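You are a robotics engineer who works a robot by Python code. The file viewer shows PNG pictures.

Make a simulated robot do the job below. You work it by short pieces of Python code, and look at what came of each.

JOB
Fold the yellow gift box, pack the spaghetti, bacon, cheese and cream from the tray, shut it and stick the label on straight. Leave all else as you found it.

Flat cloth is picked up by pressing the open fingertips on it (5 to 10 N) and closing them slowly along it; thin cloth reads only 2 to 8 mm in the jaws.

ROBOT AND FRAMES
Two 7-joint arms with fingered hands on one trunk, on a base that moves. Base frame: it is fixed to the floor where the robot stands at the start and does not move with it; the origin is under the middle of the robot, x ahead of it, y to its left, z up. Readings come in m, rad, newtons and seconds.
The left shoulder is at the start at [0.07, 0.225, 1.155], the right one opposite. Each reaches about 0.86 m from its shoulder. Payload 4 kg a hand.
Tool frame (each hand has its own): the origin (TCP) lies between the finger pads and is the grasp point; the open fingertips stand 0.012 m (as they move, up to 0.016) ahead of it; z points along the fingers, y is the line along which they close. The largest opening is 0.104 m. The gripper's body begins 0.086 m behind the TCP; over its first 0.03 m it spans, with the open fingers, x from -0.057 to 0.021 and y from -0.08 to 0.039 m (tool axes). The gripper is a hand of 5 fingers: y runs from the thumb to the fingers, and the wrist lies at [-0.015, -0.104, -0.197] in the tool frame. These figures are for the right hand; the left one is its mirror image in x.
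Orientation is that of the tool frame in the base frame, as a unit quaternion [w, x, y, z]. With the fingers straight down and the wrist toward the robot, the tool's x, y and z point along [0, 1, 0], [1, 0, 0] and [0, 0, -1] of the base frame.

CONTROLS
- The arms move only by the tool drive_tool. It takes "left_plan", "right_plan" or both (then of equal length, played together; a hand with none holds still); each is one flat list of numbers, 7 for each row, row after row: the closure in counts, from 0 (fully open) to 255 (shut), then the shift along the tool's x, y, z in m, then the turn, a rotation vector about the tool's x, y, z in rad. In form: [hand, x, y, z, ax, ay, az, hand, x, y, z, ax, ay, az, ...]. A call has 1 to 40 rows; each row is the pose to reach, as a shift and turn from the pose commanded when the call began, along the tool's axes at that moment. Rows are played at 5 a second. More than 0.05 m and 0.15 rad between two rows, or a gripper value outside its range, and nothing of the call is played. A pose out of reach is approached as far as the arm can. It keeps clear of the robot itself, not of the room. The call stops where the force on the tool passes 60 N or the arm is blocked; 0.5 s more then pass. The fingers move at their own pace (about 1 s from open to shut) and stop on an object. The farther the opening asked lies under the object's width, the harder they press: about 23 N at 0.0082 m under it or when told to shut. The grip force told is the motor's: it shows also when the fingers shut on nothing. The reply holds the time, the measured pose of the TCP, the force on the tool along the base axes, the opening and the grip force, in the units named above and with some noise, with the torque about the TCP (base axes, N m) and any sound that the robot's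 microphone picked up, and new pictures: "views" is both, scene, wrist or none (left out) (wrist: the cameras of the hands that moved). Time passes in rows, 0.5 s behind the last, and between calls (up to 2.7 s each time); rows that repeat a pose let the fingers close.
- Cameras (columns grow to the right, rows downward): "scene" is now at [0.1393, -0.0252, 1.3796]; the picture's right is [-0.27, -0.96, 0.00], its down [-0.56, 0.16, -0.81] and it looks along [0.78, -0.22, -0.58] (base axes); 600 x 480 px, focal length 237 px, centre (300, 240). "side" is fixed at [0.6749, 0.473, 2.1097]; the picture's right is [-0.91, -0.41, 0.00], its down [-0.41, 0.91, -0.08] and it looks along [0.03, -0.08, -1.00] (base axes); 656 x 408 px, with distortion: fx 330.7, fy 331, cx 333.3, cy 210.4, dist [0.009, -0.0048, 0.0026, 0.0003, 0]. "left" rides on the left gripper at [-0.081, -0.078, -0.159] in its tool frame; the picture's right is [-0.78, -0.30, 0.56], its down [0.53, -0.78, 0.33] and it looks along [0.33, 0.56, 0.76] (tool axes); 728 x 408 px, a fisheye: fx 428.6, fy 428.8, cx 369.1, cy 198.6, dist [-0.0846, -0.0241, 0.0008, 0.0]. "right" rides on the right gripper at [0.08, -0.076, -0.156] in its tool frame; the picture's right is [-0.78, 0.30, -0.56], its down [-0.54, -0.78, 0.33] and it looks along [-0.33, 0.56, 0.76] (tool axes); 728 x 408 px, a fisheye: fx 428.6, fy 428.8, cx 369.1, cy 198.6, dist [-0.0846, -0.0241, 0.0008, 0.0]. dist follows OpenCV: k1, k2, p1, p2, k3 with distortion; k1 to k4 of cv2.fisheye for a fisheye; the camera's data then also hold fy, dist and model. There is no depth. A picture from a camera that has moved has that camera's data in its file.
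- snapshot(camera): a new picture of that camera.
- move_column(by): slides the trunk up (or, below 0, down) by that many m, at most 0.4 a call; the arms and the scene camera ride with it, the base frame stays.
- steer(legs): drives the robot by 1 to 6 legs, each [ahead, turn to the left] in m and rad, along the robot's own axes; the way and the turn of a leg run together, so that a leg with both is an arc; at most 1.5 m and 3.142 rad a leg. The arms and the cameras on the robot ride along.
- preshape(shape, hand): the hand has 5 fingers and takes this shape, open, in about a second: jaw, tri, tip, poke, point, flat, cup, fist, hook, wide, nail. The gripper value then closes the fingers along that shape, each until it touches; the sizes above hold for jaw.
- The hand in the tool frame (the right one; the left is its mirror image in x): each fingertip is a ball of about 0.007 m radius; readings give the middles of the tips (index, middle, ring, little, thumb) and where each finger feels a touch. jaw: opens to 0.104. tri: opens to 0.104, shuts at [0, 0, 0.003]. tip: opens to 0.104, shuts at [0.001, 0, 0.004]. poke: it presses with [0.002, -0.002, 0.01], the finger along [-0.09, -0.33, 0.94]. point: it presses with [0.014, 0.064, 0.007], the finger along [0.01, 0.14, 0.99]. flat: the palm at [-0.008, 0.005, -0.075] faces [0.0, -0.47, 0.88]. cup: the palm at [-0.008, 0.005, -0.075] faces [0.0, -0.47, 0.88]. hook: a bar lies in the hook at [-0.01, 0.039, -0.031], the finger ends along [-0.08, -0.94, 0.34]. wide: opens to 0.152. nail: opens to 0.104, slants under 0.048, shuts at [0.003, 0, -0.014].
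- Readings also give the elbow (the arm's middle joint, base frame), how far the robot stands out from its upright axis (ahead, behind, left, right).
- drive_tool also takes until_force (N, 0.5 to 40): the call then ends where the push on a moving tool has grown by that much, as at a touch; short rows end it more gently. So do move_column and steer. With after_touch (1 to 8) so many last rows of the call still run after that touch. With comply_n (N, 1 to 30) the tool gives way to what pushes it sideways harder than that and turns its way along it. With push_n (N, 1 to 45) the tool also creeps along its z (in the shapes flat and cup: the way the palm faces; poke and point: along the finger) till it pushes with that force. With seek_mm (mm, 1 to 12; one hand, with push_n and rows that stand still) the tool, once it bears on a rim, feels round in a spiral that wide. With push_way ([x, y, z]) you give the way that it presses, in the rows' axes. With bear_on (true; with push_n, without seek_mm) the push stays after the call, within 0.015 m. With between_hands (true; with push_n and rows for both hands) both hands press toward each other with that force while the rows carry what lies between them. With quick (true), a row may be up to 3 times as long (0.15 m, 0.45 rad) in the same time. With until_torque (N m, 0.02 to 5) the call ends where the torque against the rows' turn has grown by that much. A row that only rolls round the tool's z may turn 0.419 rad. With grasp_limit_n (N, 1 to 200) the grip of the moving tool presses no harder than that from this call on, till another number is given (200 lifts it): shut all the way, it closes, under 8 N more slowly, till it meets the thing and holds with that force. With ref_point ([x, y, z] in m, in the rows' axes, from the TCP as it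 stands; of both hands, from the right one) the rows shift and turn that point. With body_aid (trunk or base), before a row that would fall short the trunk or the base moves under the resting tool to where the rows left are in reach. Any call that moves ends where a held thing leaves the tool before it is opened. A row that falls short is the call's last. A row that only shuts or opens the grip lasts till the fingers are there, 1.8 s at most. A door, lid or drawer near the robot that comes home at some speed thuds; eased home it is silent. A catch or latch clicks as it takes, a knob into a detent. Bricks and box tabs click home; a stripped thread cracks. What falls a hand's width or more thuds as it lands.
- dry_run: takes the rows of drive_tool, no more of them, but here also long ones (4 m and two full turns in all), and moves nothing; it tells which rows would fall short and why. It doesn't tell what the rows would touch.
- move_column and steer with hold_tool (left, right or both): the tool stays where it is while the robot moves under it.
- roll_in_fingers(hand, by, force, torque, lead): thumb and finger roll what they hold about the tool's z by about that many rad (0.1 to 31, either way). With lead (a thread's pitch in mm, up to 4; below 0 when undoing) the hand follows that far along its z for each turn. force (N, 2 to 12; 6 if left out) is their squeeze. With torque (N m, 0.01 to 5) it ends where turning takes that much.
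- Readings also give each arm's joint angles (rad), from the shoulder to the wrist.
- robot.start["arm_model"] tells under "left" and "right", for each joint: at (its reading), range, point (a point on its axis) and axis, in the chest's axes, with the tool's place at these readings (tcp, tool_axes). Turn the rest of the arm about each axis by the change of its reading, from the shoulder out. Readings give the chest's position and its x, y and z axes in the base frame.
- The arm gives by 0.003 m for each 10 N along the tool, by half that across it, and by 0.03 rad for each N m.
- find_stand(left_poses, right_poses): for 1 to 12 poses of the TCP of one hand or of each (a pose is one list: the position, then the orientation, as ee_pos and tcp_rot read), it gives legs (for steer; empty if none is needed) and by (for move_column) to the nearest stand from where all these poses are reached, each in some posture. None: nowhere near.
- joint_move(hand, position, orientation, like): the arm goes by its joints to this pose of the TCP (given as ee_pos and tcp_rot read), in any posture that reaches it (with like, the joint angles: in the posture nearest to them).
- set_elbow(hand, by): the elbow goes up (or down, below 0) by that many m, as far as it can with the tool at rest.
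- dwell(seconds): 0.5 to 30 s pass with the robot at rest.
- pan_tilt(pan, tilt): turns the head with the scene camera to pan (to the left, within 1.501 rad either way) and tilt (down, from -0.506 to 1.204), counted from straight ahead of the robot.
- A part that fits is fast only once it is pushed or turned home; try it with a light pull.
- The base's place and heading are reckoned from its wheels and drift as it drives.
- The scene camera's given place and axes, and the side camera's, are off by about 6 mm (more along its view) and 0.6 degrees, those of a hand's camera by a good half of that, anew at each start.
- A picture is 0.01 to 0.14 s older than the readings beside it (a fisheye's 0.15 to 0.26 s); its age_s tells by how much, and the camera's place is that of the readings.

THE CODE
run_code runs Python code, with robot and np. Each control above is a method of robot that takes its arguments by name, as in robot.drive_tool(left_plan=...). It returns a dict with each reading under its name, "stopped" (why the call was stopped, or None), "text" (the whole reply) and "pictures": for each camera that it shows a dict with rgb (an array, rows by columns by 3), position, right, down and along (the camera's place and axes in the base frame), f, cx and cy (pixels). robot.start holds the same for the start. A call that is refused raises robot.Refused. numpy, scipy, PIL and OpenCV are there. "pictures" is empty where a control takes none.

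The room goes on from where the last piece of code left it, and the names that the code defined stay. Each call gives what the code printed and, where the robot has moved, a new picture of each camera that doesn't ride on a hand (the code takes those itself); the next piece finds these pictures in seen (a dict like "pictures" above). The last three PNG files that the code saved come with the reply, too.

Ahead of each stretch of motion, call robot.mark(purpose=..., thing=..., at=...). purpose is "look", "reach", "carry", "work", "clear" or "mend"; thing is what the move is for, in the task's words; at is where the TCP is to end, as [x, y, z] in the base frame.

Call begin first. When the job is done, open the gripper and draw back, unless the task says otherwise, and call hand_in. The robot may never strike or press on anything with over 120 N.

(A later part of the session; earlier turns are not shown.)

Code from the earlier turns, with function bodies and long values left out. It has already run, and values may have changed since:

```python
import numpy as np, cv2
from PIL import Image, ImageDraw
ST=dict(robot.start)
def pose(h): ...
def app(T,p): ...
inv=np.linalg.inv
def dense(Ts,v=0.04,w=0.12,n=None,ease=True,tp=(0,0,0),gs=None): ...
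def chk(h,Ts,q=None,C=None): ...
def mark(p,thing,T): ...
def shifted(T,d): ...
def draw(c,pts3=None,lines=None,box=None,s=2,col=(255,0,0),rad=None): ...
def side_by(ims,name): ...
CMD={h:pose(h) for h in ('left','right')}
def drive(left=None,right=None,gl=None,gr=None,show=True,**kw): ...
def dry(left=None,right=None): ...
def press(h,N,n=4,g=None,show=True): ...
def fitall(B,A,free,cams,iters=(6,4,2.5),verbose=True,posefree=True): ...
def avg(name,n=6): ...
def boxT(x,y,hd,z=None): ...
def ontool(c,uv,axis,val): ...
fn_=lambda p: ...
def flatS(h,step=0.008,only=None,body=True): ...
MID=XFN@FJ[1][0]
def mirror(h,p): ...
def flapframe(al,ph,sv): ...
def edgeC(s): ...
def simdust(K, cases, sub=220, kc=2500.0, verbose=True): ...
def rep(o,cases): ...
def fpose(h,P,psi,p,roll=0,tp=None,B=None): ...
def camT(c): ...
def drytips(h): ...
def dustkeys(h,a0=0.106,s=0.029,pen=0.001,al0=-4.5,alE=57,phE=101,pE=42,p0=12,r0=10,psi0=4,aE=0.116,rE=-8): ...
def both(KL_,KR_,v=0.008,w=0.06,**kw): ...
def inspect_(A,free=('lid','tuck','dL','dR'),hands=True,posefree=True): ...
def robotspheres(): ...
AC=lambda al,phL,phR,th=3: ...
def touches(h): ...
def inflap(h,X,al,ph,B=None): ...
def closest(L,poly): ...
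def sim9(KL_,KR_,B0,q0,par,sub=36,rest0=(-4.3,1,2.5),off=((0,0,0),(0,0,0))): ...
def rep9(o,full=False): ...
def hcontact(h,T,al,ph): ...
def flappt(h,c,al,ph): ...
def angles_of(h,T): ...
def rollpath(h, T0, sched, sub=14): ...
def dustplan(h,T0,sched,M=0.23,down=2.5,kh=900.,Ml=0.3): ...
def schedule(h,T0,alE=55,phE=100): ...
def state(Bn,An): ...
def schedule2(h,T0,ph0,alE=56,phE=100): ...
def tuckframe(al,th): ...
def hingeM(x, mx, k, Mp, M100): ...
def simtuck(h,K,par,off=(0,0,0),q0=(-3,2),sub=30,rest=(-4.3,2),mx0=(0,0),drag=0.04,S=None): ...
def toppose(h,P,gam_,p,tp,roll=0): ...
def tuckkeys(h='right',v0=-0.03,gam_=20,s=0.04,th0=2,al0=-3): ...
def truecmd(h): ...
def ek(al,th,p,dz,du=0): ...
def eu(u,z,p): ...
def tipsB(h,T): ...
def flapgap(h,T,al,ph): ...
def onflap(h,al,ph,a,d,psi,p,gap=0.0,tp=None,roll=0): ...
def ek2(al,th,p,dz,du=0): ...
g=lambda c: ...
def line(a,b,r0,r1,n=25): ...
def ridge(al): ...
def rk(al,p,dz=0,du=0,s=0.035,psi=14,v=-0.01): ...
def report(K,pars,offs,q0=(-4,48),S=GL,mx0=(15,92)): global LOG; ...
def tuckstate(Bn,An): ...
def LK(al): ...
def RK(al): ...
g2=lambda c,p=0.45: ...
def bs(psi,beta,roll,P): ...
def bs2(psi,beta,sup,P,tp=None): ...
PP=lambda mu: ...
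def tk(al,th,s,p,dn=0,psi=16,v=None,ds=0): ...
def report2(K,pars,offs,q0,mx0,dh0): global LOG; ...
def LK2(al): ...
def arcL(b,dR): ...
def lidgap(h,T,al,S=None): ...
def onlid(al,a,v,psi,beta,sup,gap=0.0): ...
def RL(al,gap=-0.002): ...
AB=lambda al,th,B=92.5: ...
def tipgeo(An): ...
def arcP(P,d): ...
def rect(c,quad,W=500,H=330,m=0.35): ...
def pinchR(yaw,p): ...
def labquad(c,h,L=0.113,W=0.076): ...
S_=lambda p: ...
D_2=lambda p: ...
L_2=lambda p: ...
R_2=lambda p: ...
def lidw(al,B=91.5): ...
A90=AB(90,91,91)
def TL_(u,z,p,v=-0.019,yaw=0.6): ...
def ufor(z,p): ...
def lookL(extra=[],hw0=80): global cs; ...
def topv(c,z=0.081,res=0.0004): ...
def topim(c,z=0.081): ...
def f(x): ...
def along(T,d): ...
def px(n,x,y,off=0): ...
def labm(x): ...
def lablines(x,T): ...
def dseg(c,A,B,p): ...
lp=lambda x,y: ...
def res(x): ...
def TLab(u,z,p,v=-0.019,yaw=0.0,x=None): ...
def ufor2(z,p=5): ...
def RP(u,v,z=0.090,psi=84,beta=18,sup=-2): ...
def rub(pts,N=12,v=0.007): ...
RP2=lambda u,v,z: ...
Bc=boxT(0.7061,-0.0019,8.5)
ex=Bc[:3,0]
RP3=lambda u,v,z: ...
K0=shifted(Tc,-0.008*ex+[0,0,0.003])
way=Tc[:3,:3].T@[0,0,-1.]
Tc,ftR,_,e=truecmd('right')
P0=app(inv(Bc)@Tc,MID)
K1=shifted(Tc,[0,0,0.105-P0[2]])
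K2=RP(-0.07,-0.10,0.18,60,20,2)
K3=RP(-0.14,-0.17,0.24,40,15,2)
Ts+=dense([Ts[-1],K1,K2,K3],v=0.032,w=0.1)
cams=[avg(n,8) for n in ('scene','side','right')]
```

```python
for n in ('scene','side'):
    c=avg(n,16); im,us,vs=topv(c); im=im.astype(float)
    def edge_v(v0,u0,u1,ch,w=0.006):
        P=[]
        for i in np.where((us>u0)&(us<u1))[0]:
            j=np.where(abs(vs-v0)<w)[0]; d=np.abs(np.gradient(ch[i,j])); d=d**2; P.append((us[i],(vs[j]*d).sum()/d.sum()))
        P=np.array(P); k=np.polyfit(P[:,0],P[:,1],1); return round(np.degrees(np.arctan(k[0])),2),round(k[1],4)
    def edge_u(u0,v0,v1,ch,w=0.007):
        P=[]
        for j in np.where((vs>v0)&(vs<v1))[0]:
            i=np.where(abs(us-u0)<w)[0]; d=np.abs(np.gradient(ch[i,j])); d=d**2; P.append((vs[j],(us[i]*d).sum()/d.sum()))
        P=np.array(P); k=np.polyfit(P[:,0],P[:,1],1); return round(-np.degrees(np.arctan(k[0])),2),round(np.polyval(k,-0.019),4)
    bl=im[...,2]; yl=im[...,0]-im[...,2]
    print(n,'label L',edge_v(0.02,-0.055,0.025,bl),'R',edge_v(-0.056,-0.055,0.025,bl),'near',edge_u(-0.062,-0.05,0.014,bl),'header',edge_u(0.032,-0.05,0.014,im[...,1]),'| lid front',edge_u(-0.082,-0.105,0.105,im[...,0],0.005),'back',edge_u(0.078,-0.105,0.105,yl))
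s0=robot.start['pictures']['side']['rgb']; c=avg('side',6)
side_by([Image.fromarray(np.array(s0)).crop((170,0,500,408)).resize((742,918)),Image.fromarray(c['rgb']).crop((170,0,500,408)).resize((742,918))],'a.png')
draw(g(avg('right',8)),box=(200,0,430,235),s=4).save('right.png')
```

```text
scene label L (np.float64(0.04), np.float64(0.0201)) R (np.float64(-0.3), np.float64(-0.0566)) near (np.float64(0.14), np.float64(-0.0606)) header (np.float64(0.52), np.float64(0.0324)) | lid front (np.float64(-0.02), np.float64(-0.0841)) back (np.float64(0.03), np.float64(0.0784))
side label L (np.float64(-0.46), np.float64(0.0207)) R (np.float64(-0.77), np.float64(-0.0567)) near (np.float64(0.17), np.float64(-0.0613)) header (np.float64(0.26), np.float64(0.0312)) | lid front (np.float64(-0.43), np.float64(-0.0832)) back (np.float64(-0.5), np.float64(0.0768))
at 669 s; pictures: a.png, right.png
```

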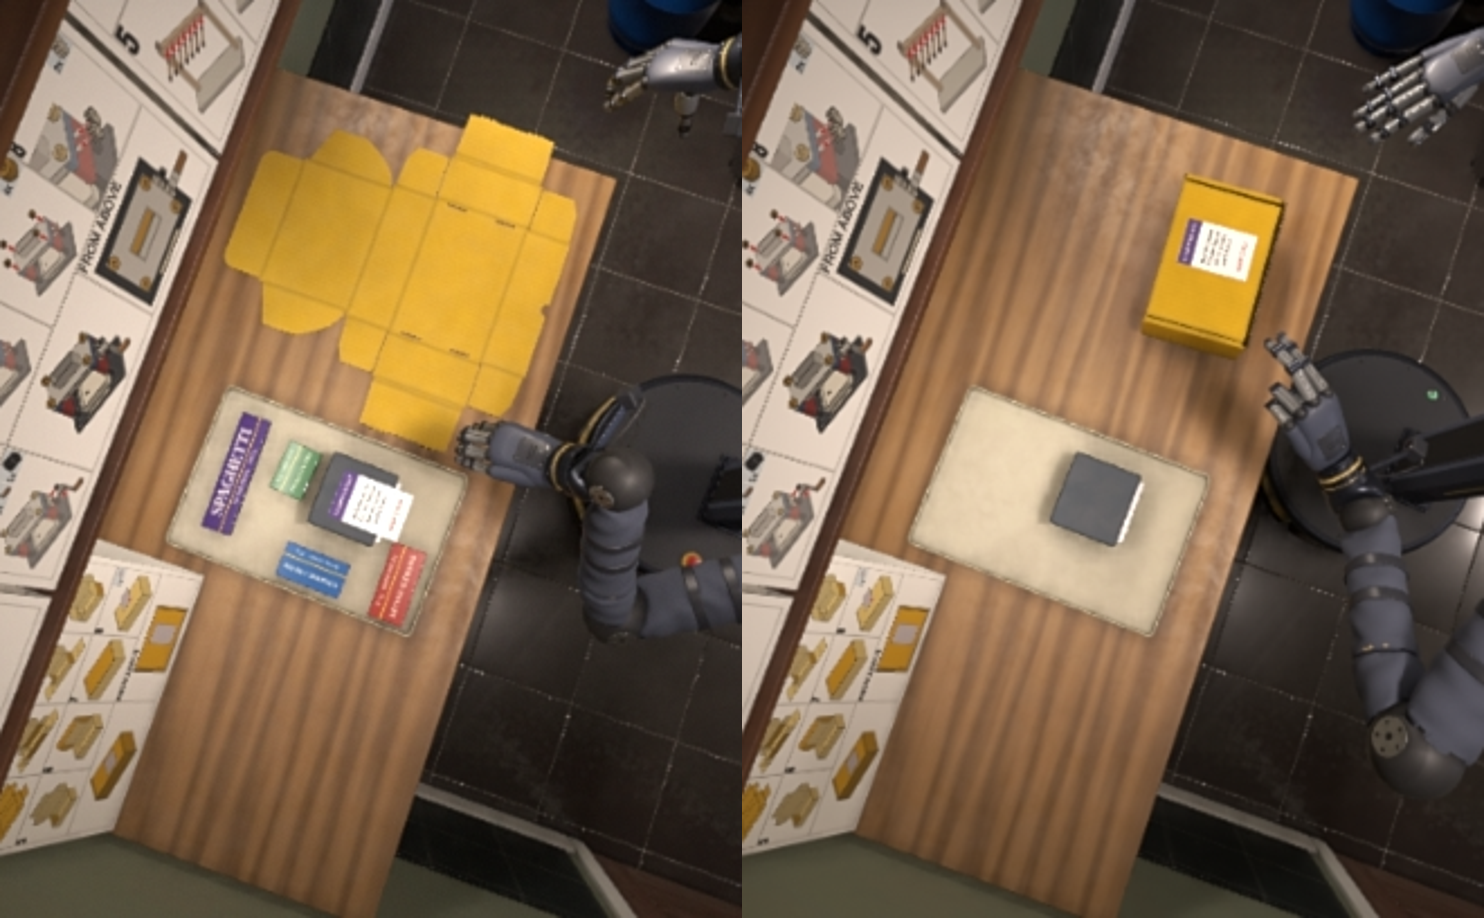

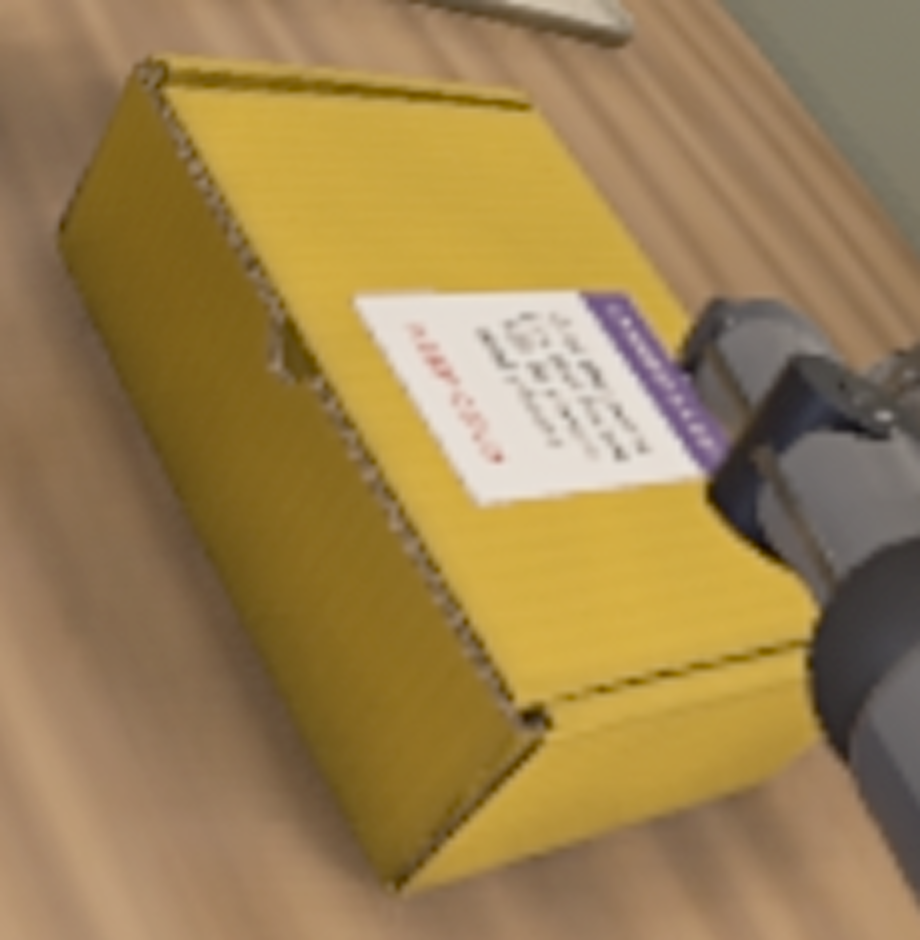

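Request:
hand_in()

```text
Handed in.
```

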